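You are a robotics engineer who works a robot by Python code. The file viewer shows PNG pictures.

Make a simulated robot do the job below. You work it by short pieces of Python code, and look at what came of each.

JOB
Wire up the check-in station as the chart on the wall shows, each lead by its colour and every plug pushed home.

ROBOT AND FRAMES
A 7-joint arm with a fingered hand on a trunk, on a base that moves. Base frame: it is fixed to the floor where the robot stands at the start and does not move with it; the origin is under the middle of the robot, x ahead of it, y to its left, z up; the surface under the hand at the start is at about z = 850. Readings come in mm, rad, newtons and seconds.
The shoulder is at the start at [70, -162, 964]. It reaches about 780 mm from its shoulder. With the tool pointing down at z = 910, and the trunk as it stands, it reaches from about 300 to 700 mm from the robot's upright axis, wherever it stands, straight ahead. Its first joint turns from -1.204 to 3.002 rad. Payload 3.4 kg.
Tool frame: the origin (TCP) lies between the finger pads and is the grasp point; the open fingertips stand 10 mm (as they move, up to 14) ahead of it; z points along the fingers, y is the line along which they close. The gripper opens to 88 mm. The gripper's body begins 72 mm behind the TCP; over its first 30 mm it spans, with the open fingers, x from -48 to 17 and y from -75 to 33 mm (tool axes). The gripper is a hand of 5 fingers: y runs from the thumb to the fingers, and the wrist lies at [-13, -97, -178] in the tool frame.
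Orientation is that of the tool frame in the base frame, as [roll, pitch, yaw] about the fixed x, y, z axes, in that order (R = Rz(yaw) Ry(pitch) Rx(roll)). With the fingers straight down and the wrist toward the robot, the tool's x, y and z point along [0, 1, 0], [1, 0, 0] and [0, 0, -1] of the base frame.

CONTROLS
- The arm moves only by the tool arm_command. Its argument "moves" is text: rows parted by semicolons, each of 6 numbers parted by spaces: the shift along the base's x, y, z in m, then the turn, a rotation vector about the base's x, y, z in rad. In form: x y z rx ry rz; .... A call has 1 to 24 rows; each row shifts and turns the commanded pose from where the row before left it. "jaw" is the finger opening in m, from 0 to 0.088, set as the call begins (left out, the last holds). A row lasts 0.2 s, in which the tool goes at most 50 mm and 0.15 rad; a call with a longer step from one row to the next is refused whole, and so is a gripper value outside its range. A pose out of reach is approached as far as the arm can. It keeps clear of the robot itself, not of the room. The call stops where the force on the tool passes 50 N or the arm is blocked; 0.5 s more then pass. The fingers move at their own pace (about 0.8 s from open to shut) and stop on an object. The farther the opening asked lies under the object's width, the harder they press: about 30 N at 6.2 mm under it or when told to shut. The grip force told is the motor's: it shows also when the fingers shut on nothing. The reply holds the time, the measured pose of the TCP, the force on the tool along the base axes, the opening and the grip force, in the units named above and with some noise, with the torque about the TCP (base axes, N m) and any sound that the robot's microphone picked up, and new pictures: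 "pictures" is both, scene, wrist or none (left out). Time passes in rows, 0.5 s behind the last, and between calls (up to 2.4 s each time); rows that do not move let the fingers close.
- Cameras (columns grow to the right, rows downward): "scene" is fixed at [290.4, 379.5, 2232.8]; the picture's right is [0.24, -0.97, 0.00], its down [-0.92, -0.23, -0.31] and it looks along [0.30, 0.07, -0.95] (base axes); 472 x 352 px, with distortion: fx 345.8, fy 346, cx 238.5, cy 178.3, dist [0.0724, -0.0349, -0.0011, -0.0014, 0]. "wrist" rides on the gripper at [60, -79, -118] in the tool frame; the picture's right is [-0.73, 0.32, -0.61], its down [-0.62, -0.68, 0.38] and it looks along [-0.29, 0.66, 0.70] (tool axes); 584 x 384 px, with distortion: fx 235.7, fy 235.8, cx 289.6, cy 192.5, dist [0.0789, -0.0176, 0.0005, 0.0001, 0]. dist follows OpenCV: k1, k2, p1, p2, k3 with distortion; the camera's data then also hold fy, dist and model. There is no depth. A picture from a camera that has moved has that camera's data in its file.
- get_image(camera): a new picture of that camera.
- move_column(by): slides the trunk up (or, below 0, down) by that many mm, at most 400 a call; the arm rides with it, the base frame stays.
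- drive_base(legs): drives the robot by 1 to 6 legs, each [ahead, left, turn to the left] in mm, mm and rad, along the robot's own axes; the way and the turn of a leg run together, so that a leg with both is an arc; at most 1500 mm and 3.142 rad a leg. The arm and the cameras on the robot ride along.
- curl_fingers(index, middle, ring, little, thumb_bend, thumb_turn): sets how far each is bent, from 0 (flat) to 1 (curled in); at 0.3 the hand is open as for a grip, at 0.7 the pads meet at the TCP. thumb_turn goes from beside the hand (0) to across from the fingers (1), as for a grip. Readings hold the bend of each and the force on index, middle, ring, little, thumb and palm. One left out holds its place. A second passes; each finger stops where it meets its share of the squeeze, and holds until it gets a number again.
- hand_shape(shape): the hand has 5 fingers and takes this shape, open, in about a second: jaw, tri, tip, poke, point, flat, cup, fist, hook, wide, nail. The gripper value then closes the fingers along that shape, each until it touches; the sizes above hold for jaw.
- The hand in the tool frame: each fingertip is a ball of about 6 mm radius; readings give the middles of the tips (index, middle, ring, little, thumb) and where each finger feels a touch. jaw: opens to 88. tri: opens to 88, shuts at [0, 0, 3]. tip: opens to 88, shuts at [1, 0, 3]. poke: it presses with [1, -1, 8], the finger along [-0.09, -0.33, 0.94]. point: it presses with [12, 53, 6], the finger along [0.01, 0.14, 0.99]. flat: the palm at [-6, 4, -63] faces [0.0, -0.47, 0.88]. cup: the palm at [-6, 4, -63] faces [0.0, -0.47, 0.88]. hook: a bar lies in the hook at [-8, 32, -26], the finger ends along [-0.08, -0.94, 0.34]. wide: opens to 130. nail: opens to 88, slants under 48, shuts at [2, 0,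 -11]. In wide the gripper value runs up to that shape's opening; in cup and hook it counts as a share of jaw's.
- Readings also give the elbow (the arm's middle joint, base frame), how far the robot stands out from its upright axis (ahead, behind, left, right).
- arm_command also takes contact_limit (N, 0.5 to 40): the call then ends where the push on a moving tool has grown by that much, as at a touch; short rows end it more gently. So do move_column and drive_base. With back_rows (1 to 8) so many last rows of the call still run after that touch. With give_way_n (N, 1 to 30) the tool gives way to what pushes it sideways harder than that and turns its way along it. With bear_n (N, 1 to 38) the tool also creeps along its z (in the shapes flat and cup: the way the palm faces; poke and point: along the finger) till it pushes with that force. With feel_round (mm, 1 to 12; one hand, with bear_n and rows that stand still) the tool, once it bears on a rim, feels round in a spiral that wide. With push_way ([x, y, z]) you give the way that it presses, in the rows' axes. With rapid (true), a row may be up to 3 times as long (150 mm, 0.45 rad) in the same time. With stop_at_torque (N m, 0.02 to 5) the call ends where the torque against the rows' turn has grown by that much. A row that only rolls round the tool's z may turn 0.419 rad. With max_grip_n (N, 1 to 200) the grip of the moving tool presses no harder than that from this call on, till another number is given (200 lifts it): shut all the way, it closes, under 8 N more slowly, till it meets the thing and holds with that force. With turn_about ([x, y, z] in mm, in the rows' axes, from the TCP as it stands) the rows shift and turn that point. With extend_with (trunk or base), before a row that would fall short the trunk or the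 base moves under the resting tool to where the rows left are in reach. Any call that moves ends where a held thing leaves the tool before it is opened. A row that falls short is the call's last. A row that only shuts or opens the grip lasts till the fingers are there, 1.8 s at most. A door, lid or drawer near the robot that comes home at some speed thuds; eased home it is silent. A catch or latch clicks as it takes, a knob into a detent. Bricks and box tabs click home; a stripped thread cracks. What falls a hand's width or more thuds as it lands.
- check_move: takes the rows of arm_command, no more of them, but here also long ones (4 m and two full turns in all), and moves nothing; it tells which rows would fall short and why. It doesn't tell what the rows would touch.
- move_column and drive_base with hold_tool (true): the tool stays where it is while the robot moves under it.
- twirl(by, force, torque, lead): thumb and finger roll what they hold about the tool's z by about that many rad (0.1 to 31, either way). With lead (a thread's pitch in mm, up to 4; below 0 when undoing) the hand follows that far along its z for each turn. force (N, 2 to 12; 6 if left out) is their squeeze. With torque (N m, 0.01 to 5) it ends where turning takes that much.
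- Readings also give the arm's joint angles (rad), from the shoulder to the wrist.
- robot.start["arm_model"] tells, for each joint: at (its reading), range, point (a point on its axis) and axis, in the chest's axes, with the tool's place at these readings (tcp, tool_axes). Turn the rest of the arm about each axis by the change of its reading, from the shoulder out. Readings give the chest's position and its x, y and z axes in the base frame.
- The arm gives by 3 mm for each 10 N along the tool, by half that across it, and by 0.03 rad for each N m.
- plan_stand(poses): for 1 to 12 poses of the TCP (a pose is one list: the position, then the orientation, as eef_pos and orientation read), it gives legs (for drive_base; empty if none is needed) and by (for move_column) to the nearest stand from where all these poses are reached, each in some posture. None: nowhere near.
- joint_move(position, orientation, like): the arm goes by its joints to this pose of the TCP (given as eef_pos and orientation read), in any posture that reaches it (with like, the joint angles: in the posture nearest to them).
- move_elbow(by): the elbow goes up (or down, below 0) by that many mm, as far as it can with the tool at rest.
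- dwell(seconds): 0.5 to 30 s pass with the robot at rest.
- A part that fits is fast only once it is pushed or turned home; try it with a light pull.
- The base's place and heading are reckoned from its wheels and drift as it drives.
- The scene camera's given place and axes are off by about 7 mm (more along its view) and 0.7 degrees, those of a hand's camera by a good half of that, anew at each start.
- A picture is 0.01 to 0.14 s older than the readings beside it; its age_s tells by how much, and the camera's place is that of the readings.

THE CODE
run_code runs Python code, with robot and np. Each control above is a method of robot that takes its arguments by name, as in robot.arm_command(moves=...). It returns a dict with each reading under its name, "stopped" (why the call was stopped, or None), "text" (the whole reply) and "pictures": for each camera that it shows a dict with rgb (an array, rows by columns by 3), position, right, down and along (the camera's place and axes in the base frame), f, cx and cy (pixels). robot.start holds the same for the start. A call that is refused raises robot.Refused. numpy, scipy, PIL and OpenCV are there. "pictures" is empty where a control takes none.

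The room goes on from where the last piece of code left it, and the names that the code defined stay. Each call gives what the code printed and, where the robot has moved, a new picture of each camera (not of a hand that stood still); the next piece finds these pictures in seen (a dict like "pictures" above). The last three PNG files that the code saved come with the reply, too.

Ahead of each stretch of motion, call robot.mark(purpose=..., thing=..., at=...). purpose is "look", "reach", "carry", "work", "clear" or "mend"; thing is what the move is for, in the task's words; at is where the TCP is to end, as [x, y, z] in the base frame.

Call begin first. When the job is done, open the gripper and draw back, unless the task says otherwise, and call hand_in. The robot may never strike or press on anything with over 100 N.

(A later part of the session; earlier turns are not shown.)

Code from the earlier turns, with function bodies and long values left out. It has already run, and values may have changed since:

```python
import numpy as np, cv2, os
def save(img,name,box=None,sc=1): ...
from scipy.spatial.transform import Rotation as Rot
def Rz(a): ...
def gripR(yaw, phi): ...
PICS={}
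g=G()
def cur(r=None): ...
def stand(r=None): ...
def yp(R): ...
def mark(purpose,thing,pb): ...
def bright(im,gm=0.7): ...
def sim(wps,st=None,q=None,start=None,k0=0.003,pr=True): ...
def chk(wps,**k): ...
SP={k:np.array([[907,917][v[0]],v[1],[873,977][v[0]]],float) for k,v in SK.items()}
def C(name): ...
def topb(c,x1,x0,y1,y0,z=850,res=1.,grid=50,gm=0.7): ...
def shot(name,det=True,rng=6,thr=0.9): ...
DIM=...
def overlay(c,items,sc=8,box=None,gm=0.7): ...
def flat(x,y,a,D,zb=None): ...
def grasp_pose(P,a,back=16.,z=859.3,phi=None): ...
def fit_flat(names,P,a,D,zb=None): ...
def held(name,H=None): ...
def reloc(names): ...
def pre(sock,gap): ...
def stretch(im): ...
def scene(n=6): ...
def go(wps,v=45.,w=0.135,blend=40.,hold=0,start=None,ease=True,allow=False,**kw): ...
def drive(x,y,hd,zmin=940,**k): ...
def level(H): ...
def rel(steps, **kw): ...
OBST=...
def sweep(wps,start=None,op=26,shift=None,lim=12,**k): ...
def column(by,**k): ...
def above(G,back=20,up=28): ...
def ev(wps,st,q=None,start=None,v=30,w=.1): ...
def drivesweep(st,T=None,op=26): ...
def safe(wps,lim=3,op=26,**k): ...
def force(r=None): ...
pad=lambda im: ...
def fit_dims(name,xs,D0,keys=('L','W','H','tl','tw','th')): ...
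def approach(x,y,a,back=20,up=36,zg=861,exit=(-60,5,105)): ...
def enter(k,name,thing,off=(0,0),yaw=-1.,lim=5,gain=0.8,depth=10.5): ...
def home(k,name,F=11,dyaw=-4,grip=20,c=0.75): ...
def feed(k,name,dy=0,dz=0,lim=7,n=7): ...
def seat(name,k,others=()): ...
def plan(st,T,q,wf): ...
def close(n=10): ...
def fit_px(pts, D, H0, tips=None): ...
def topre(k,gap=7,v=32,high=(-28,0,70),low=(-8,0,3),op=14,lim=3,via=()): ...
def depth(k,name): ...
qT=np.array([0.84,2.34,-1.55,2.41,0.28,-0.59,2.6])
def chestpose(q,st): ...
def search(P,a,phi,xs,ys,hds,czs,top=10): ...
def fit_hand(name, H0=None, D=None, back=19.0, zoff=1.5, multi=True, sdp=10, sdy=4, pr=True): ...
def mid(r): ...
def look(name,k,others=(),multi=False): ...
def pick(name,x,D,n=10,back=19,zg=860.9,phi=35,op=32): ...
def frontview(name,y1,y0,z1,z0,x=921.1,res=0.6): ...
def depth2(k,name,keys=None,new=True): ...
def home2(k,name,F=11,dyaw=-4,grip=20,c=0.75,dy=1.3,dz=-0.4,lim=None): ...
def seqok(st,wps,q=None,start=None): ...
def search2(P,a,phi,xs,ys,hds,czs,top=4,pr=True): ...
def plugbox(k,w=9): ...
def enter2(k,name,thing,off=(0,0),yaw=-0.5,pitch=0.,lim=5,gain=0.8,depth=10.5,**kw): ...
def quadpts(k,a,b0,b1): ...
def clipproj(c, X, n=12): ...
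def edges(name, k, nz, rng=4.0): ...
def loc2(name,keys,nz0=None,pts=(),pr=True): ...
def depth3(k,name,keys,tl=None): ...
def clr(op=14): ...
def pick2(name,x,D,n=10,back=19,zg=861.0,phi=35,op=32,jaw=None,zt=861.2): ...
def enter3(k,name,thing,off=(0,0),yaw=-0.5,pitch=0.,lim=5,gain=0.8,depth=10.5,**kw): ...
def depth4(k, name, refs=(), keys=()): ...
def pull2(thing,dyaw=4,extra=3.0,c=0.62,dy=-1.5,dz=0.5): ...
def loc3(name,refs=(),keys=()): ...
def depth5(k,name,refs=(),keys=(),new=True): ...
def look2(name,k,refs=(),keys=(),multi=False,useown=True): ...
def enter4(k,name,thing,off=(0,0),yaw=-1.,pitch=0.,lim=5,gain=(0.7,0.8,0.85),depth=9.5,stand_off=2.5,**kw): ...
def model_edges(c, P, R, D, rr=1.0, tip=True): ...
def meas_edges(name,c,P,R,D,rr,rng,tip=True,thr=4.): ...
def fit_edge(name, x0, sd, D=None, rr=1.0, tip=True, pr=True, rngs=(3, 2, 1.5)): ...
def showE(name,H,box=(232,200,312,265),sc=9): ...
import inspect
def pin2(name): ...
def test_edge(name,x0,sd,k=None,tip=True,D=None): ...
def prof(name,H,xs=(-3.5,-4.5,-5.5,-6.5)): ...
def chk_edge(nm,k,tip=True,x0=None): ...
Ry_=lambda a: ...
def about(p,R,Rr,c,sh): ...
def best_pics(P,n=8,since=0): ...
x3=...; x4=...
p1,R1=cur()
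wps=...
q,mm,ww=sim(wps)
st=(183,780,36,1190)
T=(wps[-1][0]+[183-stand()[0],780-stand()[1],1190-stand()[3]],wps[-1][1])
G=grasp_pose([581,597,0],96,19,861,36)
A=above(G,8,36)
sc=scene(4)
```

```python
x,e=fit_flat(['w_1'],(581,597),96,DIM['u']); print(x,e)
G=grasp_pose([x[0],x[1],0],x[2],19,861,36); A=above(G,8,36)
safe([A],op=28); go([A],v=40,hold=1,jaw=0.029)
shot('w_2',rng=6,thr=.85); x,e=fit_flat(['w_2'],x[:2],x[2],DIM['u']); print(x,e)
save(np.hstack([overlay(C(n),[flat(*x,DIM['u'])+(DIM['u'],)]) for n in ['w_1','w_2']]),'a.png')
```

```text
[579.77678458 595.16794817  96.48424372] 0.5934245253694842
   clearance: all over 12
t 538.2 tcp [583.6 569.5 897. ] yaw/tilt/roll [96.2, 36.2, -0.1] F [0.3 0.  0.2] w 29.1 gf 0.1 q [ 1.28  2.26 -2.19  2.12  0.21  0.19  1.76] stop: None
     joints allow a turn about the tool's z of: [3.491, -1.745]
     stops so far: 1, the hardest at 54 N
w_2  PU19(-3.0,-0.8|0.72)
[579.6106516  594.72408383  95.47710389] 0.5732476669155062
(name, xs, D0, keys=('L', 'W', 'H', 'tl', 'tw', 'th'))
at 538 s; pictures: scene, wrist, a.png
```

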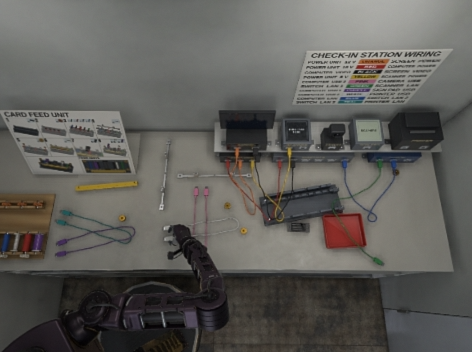

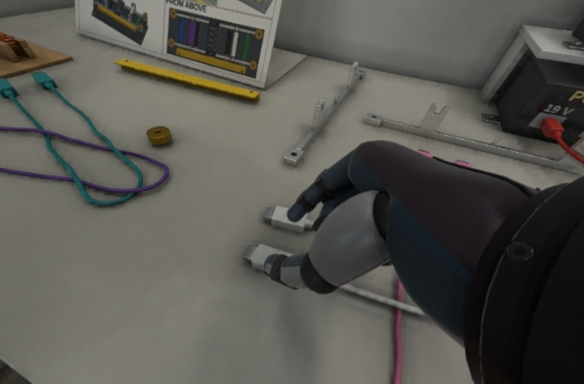

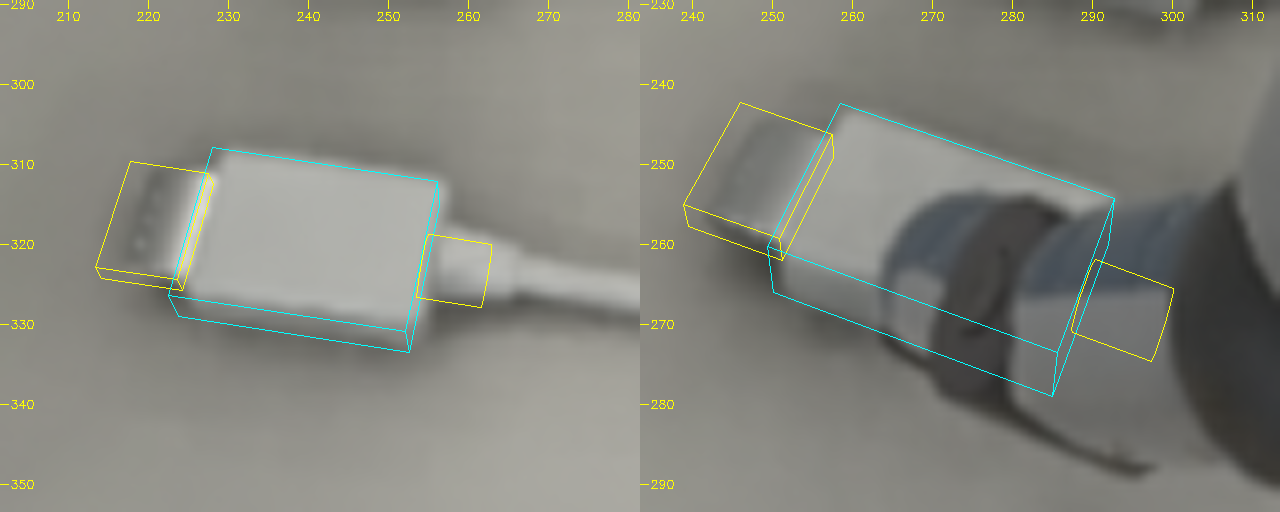

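```python
x2,e=fit_flat(['w_2'],(621,599),104,DIM['u']); print(x2)
xs,Du=fit_dims('w_1',[x],DIM['u']); xs,Du2=fit_dims('w_2',[x,x2],Du)
xs3,Du3=fit_dims('k10_g',[x3,x4],DIM['u'],keys=('L','W','H'))
save(np.hstack([overlay(C('w_1'),[flat(*xs[0],Du2)+(Du2,)]),overlay(C('w_2'),[flat(*xs[0],Du2)+(Du2,)]),overlay(C('w_2'),[flat(*xs[1],Du2)+(Du2,)])]),'a.png')
```

```text
[621.06237641 599.23518897 101.89791104]
[581.  593.6  96.1  28.3  16.    6.3   3.7  10.6   2.3] rms 0.42
[580.6 594.6  95.2 622.2 600.2 101.7  28.9  16.6   7.6   5.4  16.7   9.6] rms 0.48
[789.7 441.8  -1.7 789.8 484.2  -1.9  29.9  15.9   7.7] rms 0.75
at 538 s; pictures: a.png
```

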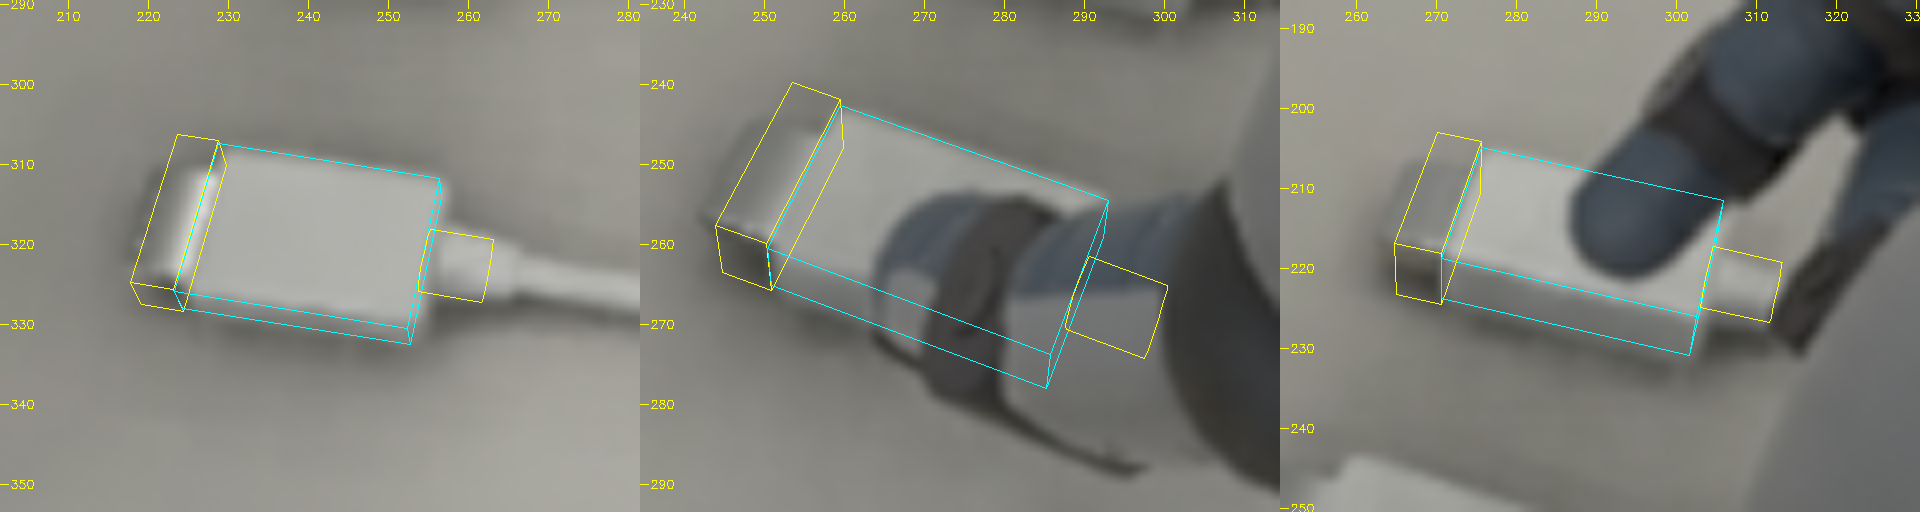

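```python
DIM['u']=dict(L=29.3,W=16.3,H=8.0,tl=9.0,tw=12,th=4.5,rnd=False)
x,e=fit_flat(['w_2'],x[:2],x[2],DIM['u']); print(x)
mark('reach','white lead: front plug',grasp_pose([x[0],x[1],0],x[2],19,861,36)[0])
im=pick2('w_2',x,DIM['u'],n=14,back=19,zg=860.8,phi=36,op=29,zt=860.9); save(im,'a.png'); print(pin2('w_2_g').round(1))
H=fit_edge('w_2_g',[-19,0.2,3,0,1,0],[2,0.3,0.5,.05,4,4],tip=False); save(showE('w_2_g',H),'b.png')
```

```text
[580.04016727 595.25910834  96.92346611]
   clearance: {'W2': (8, 6, [582.0, 576.0, 861.0])}
t 539.6 tcp [581.3 576.6 860.9] yaw/tilt/roll [97.3, 36.0, 0.3] F [-0.1 -0.4  0.6] w 29.1 gf 0.1 q [ 1.43  2.22 -2.35  2.05  0.2   0.16  1.7 ] stop: None
     touch: [-, -, -, -, [-4.9, -23.4, 9.9]]
     joints allow a turn about the tool's z of: [3.142, -1.396]
     stops so far: 1, the hardest at 54 N
t 540.0 tcp [581.4 576.4 862. ] yaw/tilt/roll [97.3, 36.0, 0.3] F [ 0.7  0.2 -0.4] w 29.1 gf 0.0 q [ 1.42  2.22 -2.34  2.06  0.2   0.17  1.7 ] stop: None
     joints allow a turn about the tool's z of: [3.142, -1.396]
     stops so far: 1, the hardest at 54 N
    [0.0, 0.0, 0.1, 0.1, 0.0, 0.0] [0.6, 20.6, 2.6] [-0.3, -20.8, 1.5]
t 541.6 tcp [581.5 576.3 861.9] yaw/tilt/roll [97.3, 36.0, 0.3] F [0.1 0.2 0.1] w 13.2 gf 13.5 q [ 1.42  2.22 -2.34  2.06  0.2   0.17  1.7 ] stop: None
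     mean force: [-0.07, -0.04, 0.15]
     touch: [[0.1, 7.5, 2.8], -, -, -, [0.1, -9.8, 1.5]]
     joints allow a turn about the tool's z of: [3.142, -1.396]
     stops so far: 1, the hardest at 54 N
    [11.8, 0.0, 0.1, 0.1, 11.9, 0.0] [1.3, 10.1, 3.3] [-0.3, -14.1, 2.1]
w_2_g 
   hand: pinch in plug [-16.2   0.2   4.5] rpy [-1.6  4.1 -1. ] line 4.7 rms 0.80
[579.5 577.3 859.7]
   edge w_2_g 13 [-16.9   0.    2.9  -0.   -1.3   4.5] +- [0.7 0.3 0.4 0.1 4.3 2.9] med 0.24 px
at 542 s; pictures: scene, wrist, a.png, b.png
```

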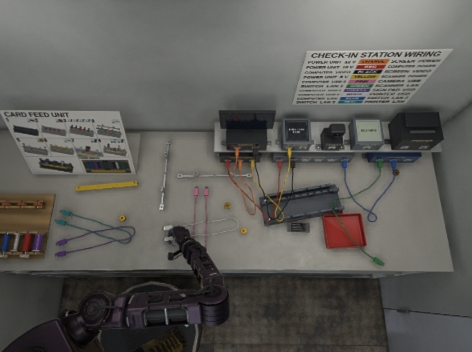

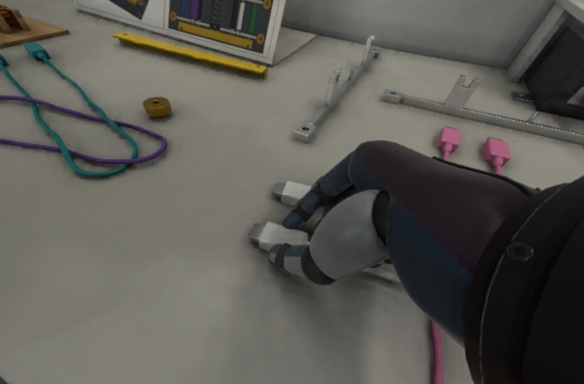

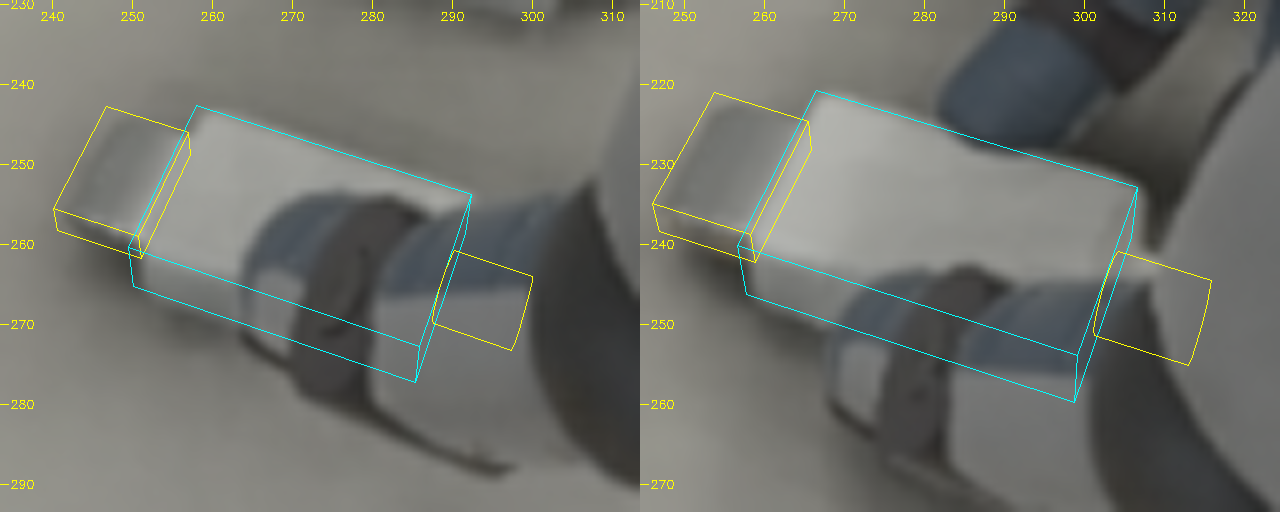

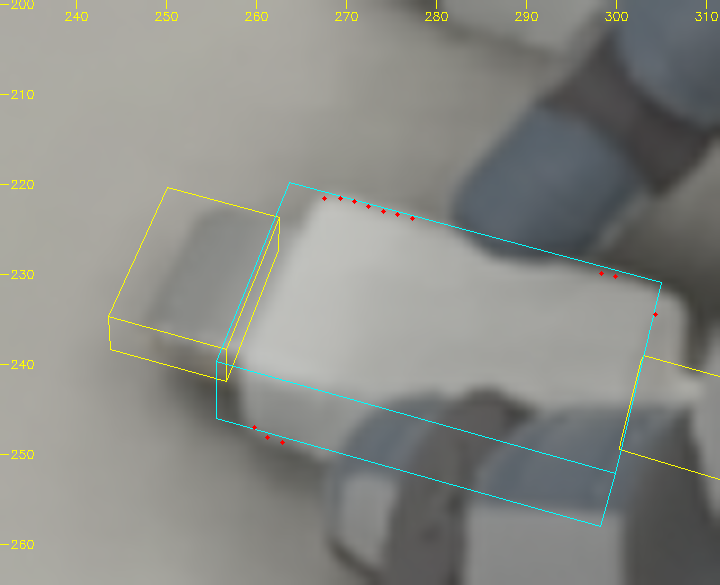

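```python
del OBST['W2']
p1,R1=cur()
wps=[(p1+[0,-2,40],gripR(97,39)),(np.array([595,545,1010.]),gripR(85,45)),(np.array([620,490,1125.]),gripR(58,48))]
q,mm,ww=sim(wps); print(chk(wps))
st=(183,372,36,1192); T=(wps[-1][0]+[0,372-stand()[1],0],wps[-1][1])
Tp=pre('USB2',7); print(Tp[0],yp(Tp[1]))
w2=[(np.array([650,-10,1120.]),gripR(20,48)),(np.array([790,-23,1000.]),gripR(3,40)),(Tp[0]+[-28,0,70],Tp[1]),Tp,(Tp[0]+[18,0,0],gripR(-4,26))]
sim(w2,st=st,q=q,start=T); sweep(w2,start=T,op=14)
```

```text
[581. 574. 902.] err 0.0 marg 0.22 [ 1.27  2.26 -2.19  2.1   0.23  0.25  1.76] elbow [ 340.  376. 1229.] low 1197.0
   [ 595.  545. 1010.] err 0.0 marg 0.08 [ 1.    2.48 -1.85  2.2   0.39  0.36  1.98] elbow [ 298.  399. 1308.] low 1230.0
   [ 620.  490. 1125.] err 84.0 marg 0.00 [ 0.82  2.57 -1.58  2.3   0.7   0.22  2.23] elbow [ 301.  424. 1358.] low 1309.0
would fall short: row 8, 9 (row 8: joint 2, 6 at its end (1 is at the shoulder); short by 13.0 mm and 0.052 rad; another posture of the arm reaches the last pose; with ex
[870.86288063 -24.28841654 881.92213599] (np.float64(1.0), np.float64(39.1), np.float64(-0.1))
   [ 650.  -10. 1120.] err 93.6 marg 0.00 [ 1.16  2.57 -1.47  2.29  0.78 -0.64  2.38] elbow [ 267.   -3. 1293.] low 1293.0
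   [ 790.  -23. 1000.] err 55.5 marg 0.00 [ 1.23  1.99 -1.62  1.82  0.62 -1.09  2.66] elbow [ 430.  -10. 1225.] low 1225.0
   [843. -24. 952.] err 0.0 marg 0.30 [ 1.21  1.76 -1.7   1.52  0.63 -1.02  2.7 ] elbow [ 491.   16. 1199.] low 1199.0
   [871. -24. 882.] err 0.0 marg 0.13 [ 1.13  1.54 -1.85  1.23  0.62 -0.83  2.87] elbow [ 539.   51. 1170.] low 1170.0
   [889. -24. 882.] err 0.0 marg 0.13 [ 1.19  1.38 -1.79  0.9   1.   -0.96  2.38] elbow [ 572.   88. 1154.] low 1154.0
   clearance: {'comp': (8, 16, [889.0, -24.0, 882.0]), 'f_rear': (2, 13, [871.0, -24.0, 889.0]), 'scanner': (6, 27, [889.0, -24.0, 882.0])}
at 542 s; pictures: scene, wrist
```

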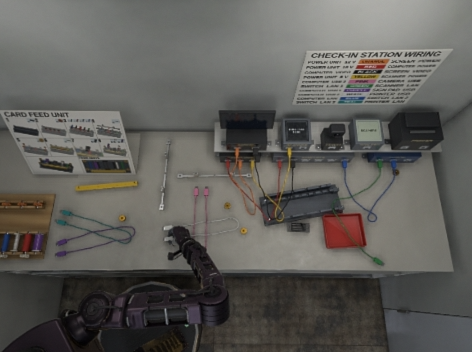

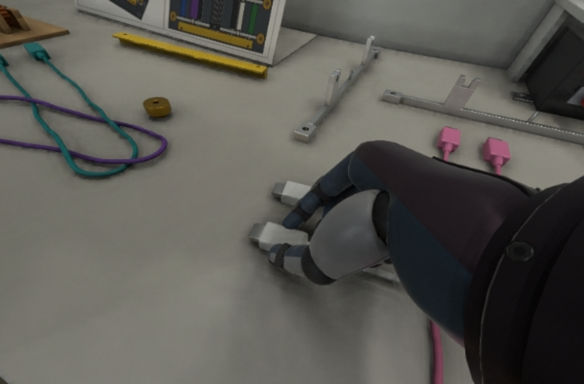

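```python
out=[]
for xx in (640,680,720):
  for yy in (460,520,580):
    for a in (45,60,75):
      for zz in (1080,1120):
        wps=[(p1+[0,-2,40],gripR(97,38)),(np.array([(581+xx)/2-10,(576+yy)/2,1000.]),gripR((97+a)/2+5,40)),(np.array([xx,yy,zz*1.]),gripR(a,41))]
        o=ev(wps,stand(),start=cur())
        if len(o)==3 and max(k[0] for k in o)<2: out.append((zz,round(min(k[1] for k in o),2),xx,yy,a,o[-1][3].round(2)))
for a in sorted(out,key=lambda a:(-a[0],-a[1]))[:14]: print(a)
for a in sorted([a for a in out if a[0]==1080],key=lambda a:(-a[1]))[:8]: print(a)
```

```text
(1120, np.float64(0.15), 720, 460, 75, array([ 0.55,  2.42, -1.41,  1.72,  0.45,  0.57,  2.42]))
(1120, np.float64(0.12), 720, 580, 60, array([ 0.64,  2.45, -1.11,  2.27,  0.82, -0.25,  2.32]))
(1120, np.float64(0.11), 720, 520, 45, array([ 0.78,  2.46, -1.19,  2.25,  0.88, -0.46,  2.32]))
(1120, np.float64(0.11), 720, 520, 75, array([ 0.53,  2.46, -1.29,  1.93,  0.51,  0.37,  2.41]))
(1120, np.float64(0.1), 720, 580, 45, array([ 0.94,  2.29, -1.07,  2.39,  0.9 , -0.83,  2.33]))
(1120, np.float64(0.1), 720, 580, 75, array([ 0.5 ,  2.46, -1.16,  2.11,  0.59,  0.16,  2.39]))
(1120, np.float64(0.07), 720, 460, 60, array([ 0.56,  2.5 , -1.39,  1.92,  0.62,  0.25,  2.41]))
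(1120, np.float64(0.06), 720, 520, 60, array([ 0.58,  2.51, -1.26,  2.11,  0.7 ,  0.02,  2.38]))
(1120, np.float64(0.05), 680, 460, 75, array([ 0.61,  2.52, -1.49,  1.84,  0.47,  0.57,  2.34]))
(1120, np.float64(0.04), 720, 460, 45, array([ 0.65,  2.53, -1.32,  2.08,  0.81, -0.14,  2.37]))
(1120, np.float64(0.02), 680, 580, 60, array([ 0.75,  2.55, -1.19,  2.4 ,  0.79, -0.26,  2.3 ]))
(1120, np.float64(0.01), 680, 520, 75, array([ 0.6 ,  2.56, -1.38,  2.06,  0.52,  0.37,  2.34]))
(1120, np.float64(0.01), 680, 580, 75, array([ 0.6 ,  2.55, -1.24,  2.24,  0.6 ,  0.15,  2.33]))
(1080, np.float64(0.22), 720, 460, 75, array([ 0.63,  2.34, -1.48,  1.74,  0.44,  0.49,  2.34]))
(1080, np.float64(0.22), 720, 460, 75, array([ 0.63,  2.34, -1.48,  1.74,  0.44,  0.49,  2.34]))
(1080, np.float64(0.22), 720, 580, 60, array([ 0.84,  2.31, -1.26,  2.29,  0.72, -0.39,  2.26]))
(1080, np.float64(0.22), 720, 580, 75, array([ 0.62,  2.35, -1.25,  2.13,  0.57,  0.05,  2.3 ]))
(1080, np.float64(0.2), 720, 520, 75, array([ 0.62,  2.37, -1.37,  1.95,  0.5 ,  0.28,  2.32]))
(1080, np.float64(0.17), 720, 520, 60, array([ 0.74,  2.4 , -1.36,  2.13,  0.67, -0.1 ,  2.29]))
(1080, np.float64(0.16), 720, 520, 45, array([ 0.99,  2.35, -1.35,  2.27,  0.74, -0.59,  2.3 ]))
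(1080, np.float64(0.15), 720, 460, 60, array([ 0.69,  2.41, -1.47,  1.93,  0.61,  0.15,  2.32]))
(1080, np.float64(0.13), 680, 580, 75, array([ 0.73,  2.44, -1.35,  2.26,  0.57,  0.03,  2.24]))
at 542 s; pictures: none, as the robot has not moved
```

```python
wps=[(p1+[0,0,40],gripR(97,38)),(np.array([635,595,1005.]),gripR(84,40)),(np.array([722,585,1118.]),gripR(60,41))]
q,mm,ww=sim(wps); T=(wps[-1][0]+[0,372-stand()[1],0],wps[-1][1])
Tp=(Tp[0],gripR(1,30))
w2=[(np.array([715,-10,1100.]),gripR(25,41)),(np.array([790,-23,1000.]),gripR(3,36)),(Tp[0]+[-28,0,70],Tp[1]),Tp]
sim(w2,st=st,q=q,start=T)
safe(wps,op=14)
mark('carry','white lead: first plug to COMPUTER USB 2',Tp[0])
go(wps,v=28,blend=40,hold=1)
shot('w_3',det=False); sc=scene(4); save(topb(sc,930,460,750,200,res=0.5),'a.png')
```

```text
[581. 576. 902.] err 0.0 marg 0.22 [ 1.26  2.26 -2.18  2.12  0.23  0.22  1.76] elbow [ 340.  376. 1230.] low 1197.0
   [ 635.  595. 1005.] err 0.0 marg 0.20 [ 1.    2.34 -1.69  2.31  0.44  0.01  2.01] elbow [ 340.  392. 1295.] low 1230.0
   [ 722.  585. 1118.] err 0.0 marg 0.14 [ 0.67  2.42 -1.1   2.27  0.85 -0.29  2.28] elbow [ 364.  432. 1370.] low 1295.0
   [ 715.  -10. 1100.] err 0.0 marg 0.09 [ 0.89  2.46 -1.4   2.06  0.84 -0.54  2.38] elbow [ 322.    8. 1336.] low 1336.0
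   [ 790.  -23. 1000.] err 0.0 marg 0.10 [ 0.91  1.98 -1.41  1.79  0.73 -1.04  2.67] elbow [4.470e+02 1.000e+00 1.256e+03] low 1256.0
   [843. -24. 952.] err 0.0 marg 0.33 [ 0.88  1.72 -1.36  1.43  0.83 -1.06  2.49] elbow [ 507.   26. 1209.] low 1209.0
   [871. -24. 882.] err 0.0 marg 0.36 [ 0.82  1.51 -1.42  1.14  0.81 -0.91  2.53] elbow [ 544.   56. 1163.] low 1163.0
   clearance: all over 12
t 544.8 tcp [ 722.9  585.4 1118.8] yaw/tilt/roll [59.8, 40.5, -0.1] F [ 0.  -0.7 -0.4] w 13.2 gf 14.2 q [ 0.62  2.44 -1.08  2.28  0.78 -0.28  2.37] stop: None
     touch: [[1.1, 8.0, 2.6], -, -, -, [0.2, -9.7, 1.8]]
     joints allow a turn about the tool's z of: [2.269, -2.443]
     stops so far: 1, the hardest at 54 N
at 545 s; pictures: scene, wrist, a.png
```

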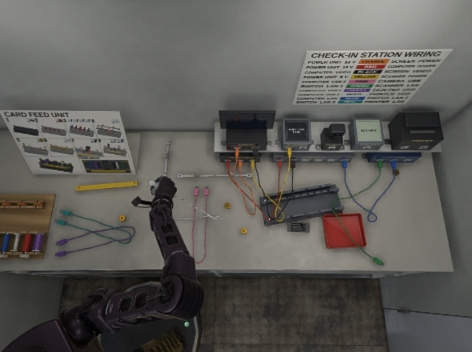

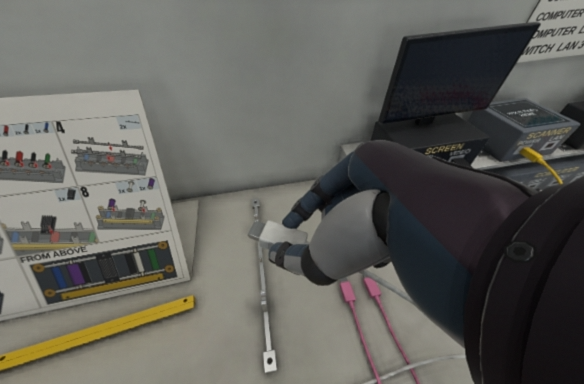

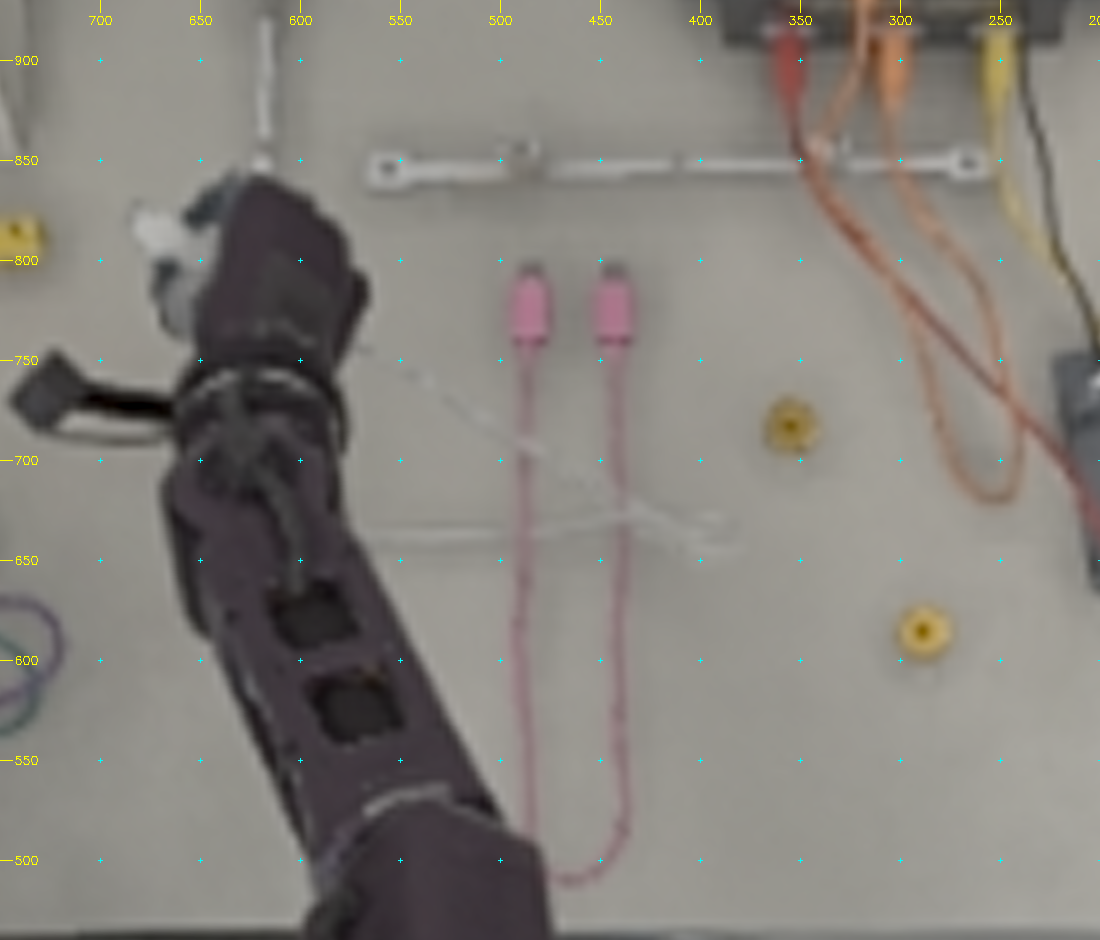

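```python
a=cv2.resize(bright(PICS['w_3']['rgb'],0.8)[260:384,320:500],None,fx=7,fy=7,interpolation=cv2.INTER_CUBIC); save(a,'a.png')
sc=scene(10); save(cv2.resize(stretch(sc['rgb'][180:250,160:240].astype(np.float32)).astype(np.uint8),None,fx=12,fy=12,interpolation=cv2.INTER_CUBIC),'b.png')
```

```text
at 547 s; pictures: a.png, b.png
```

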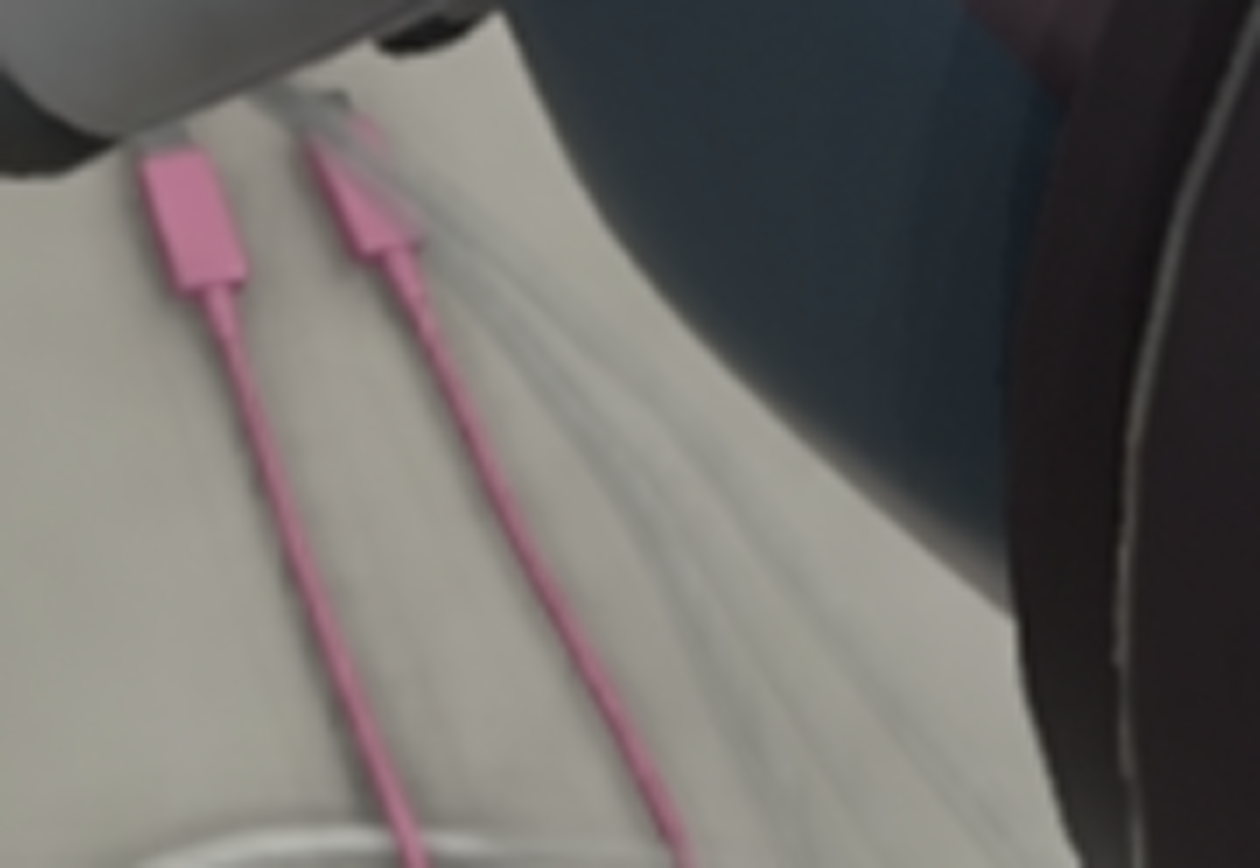

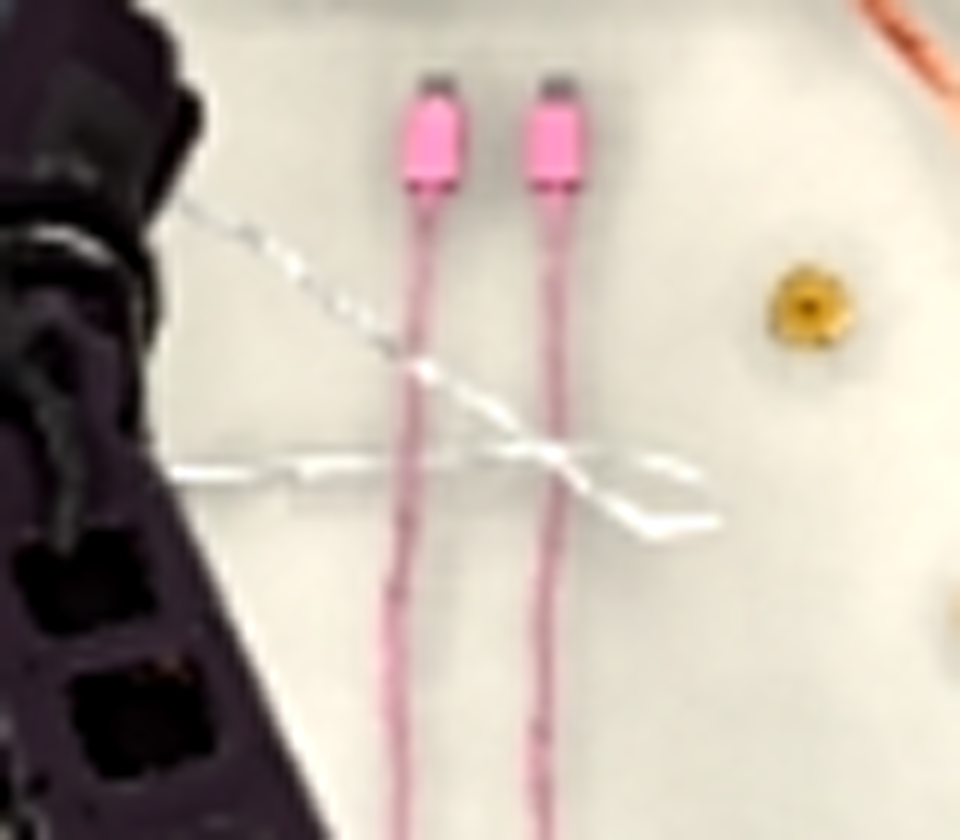

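```python
drivesweep((183,372,36))
drive(183,372,36)
shot('w_4',rng=10,thr=.85); reloc(['w_4'])
sc=scene(6); save(topb(sc,930,460,700,-100,res=0.6),'a.png')
H=fit_hand('w_4',g.H0); save(overlay(C('w_4'),[held('w_4',H)+(g.D,)]),'b.png')
```

```text
drive: clearance (189, 'sign', 0, [723.0, 585.0, 1119.0]) base x max 183 hand [[723.0, 585.0, 1119.0], [723.0, 370.0, 1119.0], [723.0, 185.0, 1119.0]]
t 549.8 tcp [ 723.   185.9 1119.4] yaw/tilt/roll [59.8, 40.5, -0.1] F [0.1 1.  0.6] w 13.2 gf 13.8 q [ 0.62  2.44 -1.08  2.28  0.78 -0.29  2.37] stop: None
     touch: [[1.2, 8.2, 3.4], -, -, -, [0.8, -8.4, 2.6]]
     stops so far: 1, the hardest at 54 N
   stand [ 178.5  375.8   35.9 1193.6]
w_4  PU19(-1.8,-1.0|0.64) PU12(-1.5,-1.2|0.64) PU5(-1.0,-1.8|0.60) sPOW(-1.5,-1.0|0.66) sVID(-2.0,-1.2|0.60) prUSB(-8.5,-3.2|0.97)
   odo 1.19 [6.6 1.1 0. ] rms 0.12
   hand: pinch in plug [-16.5   0.2   4.6] rpy [ 0.5  1.8 -4.5] line 3.0 rms 0.93
at 550 s; pictures: scene, wrist, a.png, b.png
```

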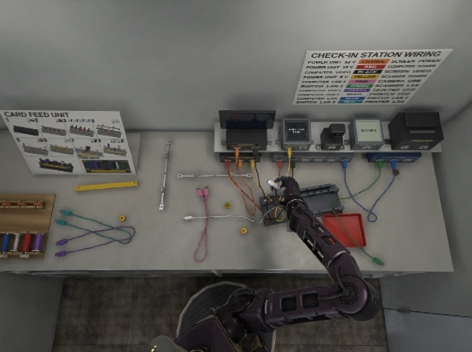

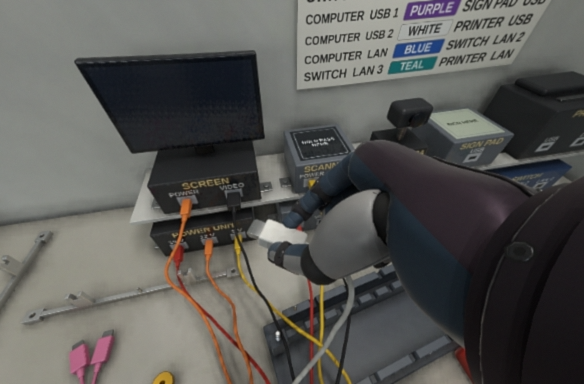

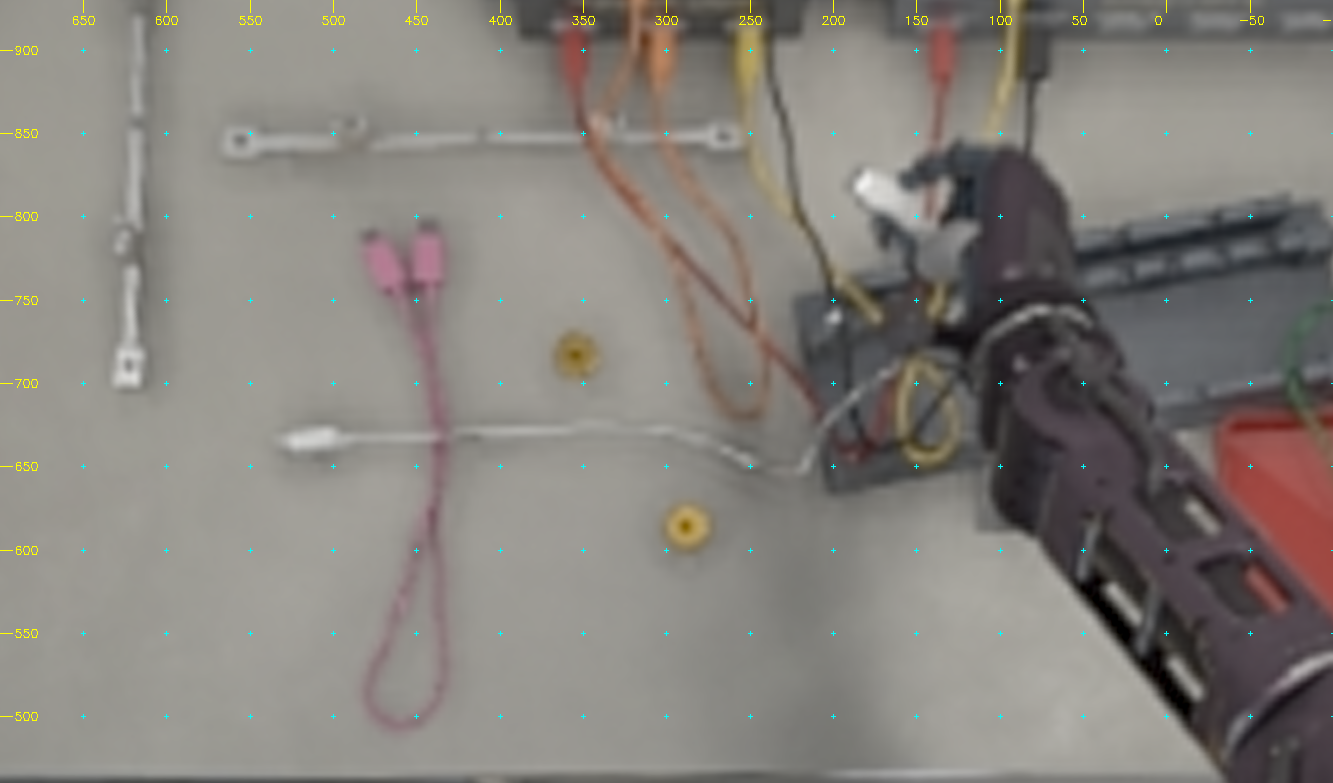

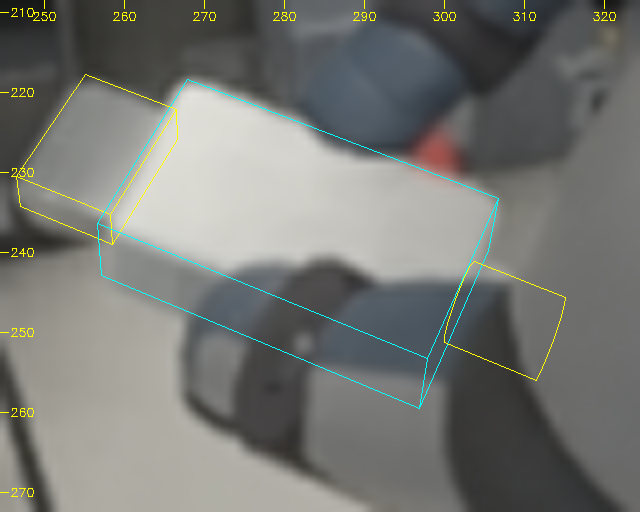

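```python
g.H=g.H0=level(H)
Tp=pre('USB2',7); print(Tp[0].round(1),yp(Tp[1]))
for ph in (37,34,31):
    T_=(Tp[0],gripR(yp(Tp[1])[0],ph)); sweep([(T_[0]+[-8,0,3],T_[1]),T_,(T_[0]+[18,0,0],Rz(np.radians(-4))@T_[1])],start=(T_[0]+[-28,0,70],T_[1]),op=14,blend=14)
wl=[(np.array([775,105,1035.]),gripR(28,39)),(np.array([812,0,978.]),gripR(4,37))]
sim(wl); safe(wl,op=14); go(wl,v=32,hold=1)
shot('w_5',rng=10,thr=.85); reloc(['w_4','w_5'])
sc=scene(6); save(topb(sc,930,460,700,-100,res=0.6),'a.png')
H=fit_hand('w_5',g.H0); save(overlay(C('w_5'),[held('w_5',H)+(g.D,)]),'b.png')
```

```text
[870.7 -23.7 881.7] (np.float64(4.5), np.float64(36.8), np.float64(-0.1))
   clearance: {'comp': (8, 0, [889.0, -24.0, 882.0]), 'f_rear': (-4, 13, [862.0, -24.0, 887.0])}
   clearance: {'comp': (8, 0, [889.0, -24.0, 882.0]), 'f_rear': (-1, 13, [862.0, -24.0, 887.0])}
   clearance: {'comp': (8, 0, [889.0, -24.0, 882.0]), 'f_rear': (2, 13, [867.0, -24.0, 883.0])}
   [ 775.  105. 1035.] err 0.0 marg 0.14 [ 0.78  2.09 -1.25  2.12  0.6  -0.89  2.68] elbow [ 428.    9. 1292.] low 1292.0
   [812.   0. 978.] err 0.0 marg 0.24 [ 0.8   1.88 -1.35  1.72  0.69 -1.02  2.76] elbow [ 474.   17. 1245.] low 1245.0
   clearance: all over 12
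t 552.4 tcp [811.7  -1.9 975.9] yaw/tilt/roll [3.9, 37.5, -0.0] F [ 0.5 -0.1 -0.4] w 12.1 gf 13.8 q [ 0.75  1.89 -1.33  1.75  0.67 -1.02  2.8 ] stop: None
     touch: [[0.7, 8.7, 2.5], -, -, -, [0.7, -7.6, 1.7]]
     joints allow a turn about the tool's z of: [1.222, -1.396]
     stops so far: 1, the hardest at 54 N
w_5  cVID(6.2,0.5|0.41) USB1(-0.8,0.0|0.93) USB2(-0.8,0.0|0.90) USB3(-0.8,0.0|0.90) cLAN(-0.5,10.0|0.42) LAN1(-0.5,-1.0|0.50) LAN2(-0.8,-1.2|0.43) LAN3(-1.0,0.2|0.72) scLAN(-0.8,-0.2|0.96) cam(-1.0,-0.2|0.98) sign(-1.5,-0.5|0.96) prUSB(-1.0,-0.5|0.93) prLAN(-2.0,-0.5|0.84)
   odo 1.19 [6.7 1.8 0. ] rms 0.31
   hand: pinch in plug [-16.4   0.    4.6] rpy [ 3.6 -3.8 -3.4] line 1.0 rms 0.65
at 553 s; pictures: scene, wrist, a.png, b.png
```

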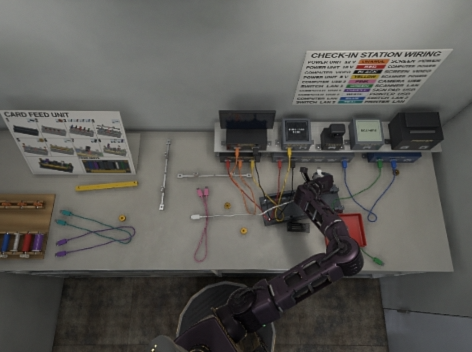

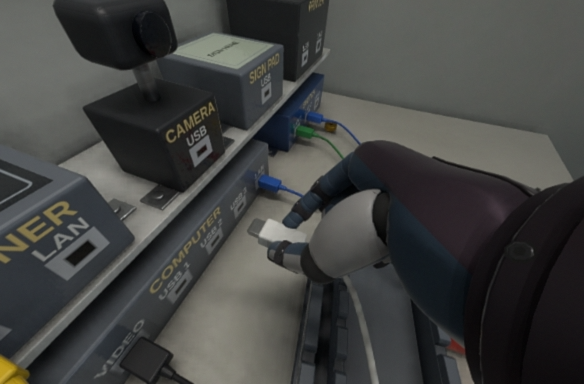

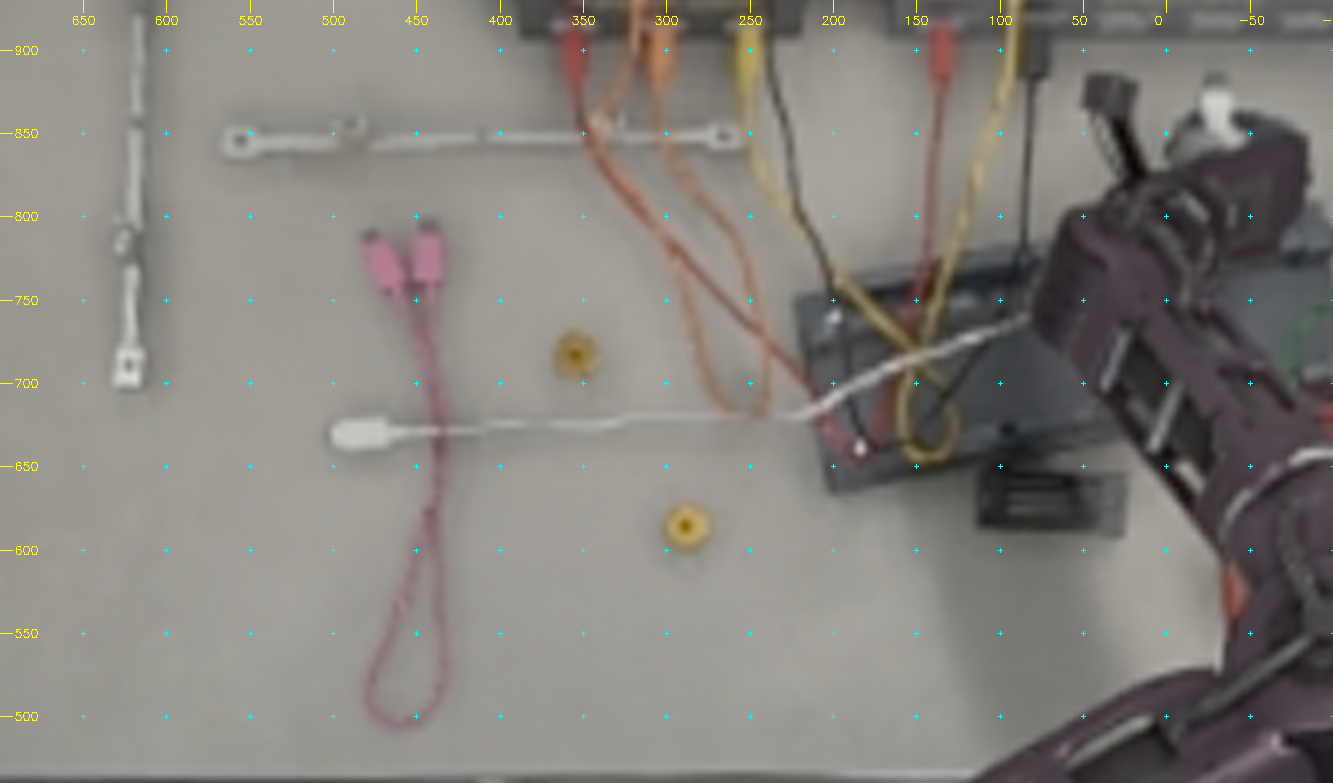

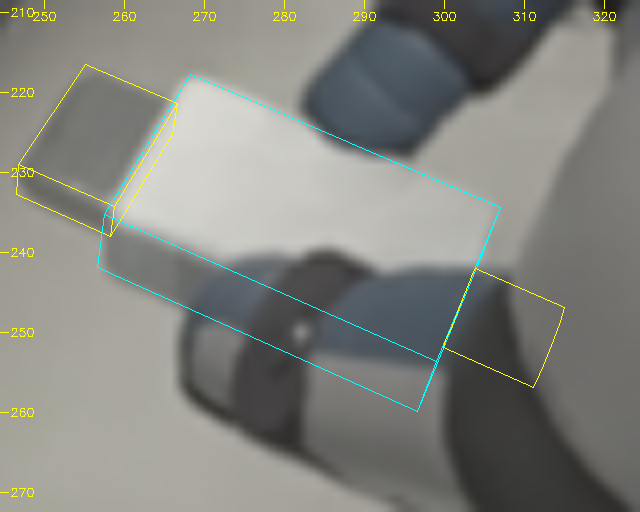

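```python
g.H=g.H0=level(H)
topre('USB2',gap=6,high=(-16,0,66),low=(-2,0,8),op=13,lim=2,v=26)
im=look('w_6','USB2',others=()) ; save(im,'a.png')
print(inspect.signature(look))
He=fit_edge('w_6',[-16.4,0.2,3.3,0,-4,-3],[2,0.2,0.3,.05,4,4]); P,R=held('w_6',He); print((P+R[:,0]*g.D['tl']-SP['USB2']).round(1),Rot.from_matrix(R).as_euler('xyz',degrees=True).round(1),pin2('w_6').round(1)); save(showE('w_6',He),'b.png')
```

```text
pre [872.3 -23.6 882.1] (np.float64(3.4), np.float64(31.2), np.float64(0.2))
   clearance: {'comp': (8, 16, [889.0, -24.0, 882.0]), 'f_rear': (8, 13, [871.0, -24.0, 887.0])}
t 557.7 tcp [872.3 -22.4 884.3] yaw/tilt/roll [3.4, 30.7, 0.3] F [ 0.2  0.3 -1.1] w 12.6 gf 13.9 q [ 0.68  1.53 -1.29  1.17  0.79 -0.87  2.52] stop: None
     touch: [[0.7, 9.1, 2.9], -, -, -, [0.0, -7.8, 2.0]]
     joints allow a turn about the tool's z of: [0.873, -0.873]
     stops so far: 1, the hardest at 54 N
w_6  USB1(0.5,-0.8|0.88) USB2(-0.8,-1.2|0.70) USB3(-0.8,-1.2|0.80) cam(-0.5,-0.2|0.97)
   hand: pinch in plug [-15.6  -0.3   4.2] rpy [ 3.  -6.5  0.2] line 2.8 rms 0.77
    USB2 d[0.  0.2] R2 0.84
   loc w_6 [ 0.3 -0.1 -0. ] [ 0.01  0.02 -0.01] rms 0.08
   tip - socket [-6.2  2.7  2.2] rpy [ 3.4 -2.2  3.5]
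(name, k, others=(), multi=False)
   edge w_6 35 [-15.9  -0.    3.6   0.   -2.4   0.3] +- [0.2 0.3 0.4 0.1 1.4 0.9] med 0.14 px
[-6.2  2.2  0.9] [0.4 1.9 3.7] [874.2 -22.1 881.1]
at 558 s; pictures: scene, wrist, a.png, b.png
```

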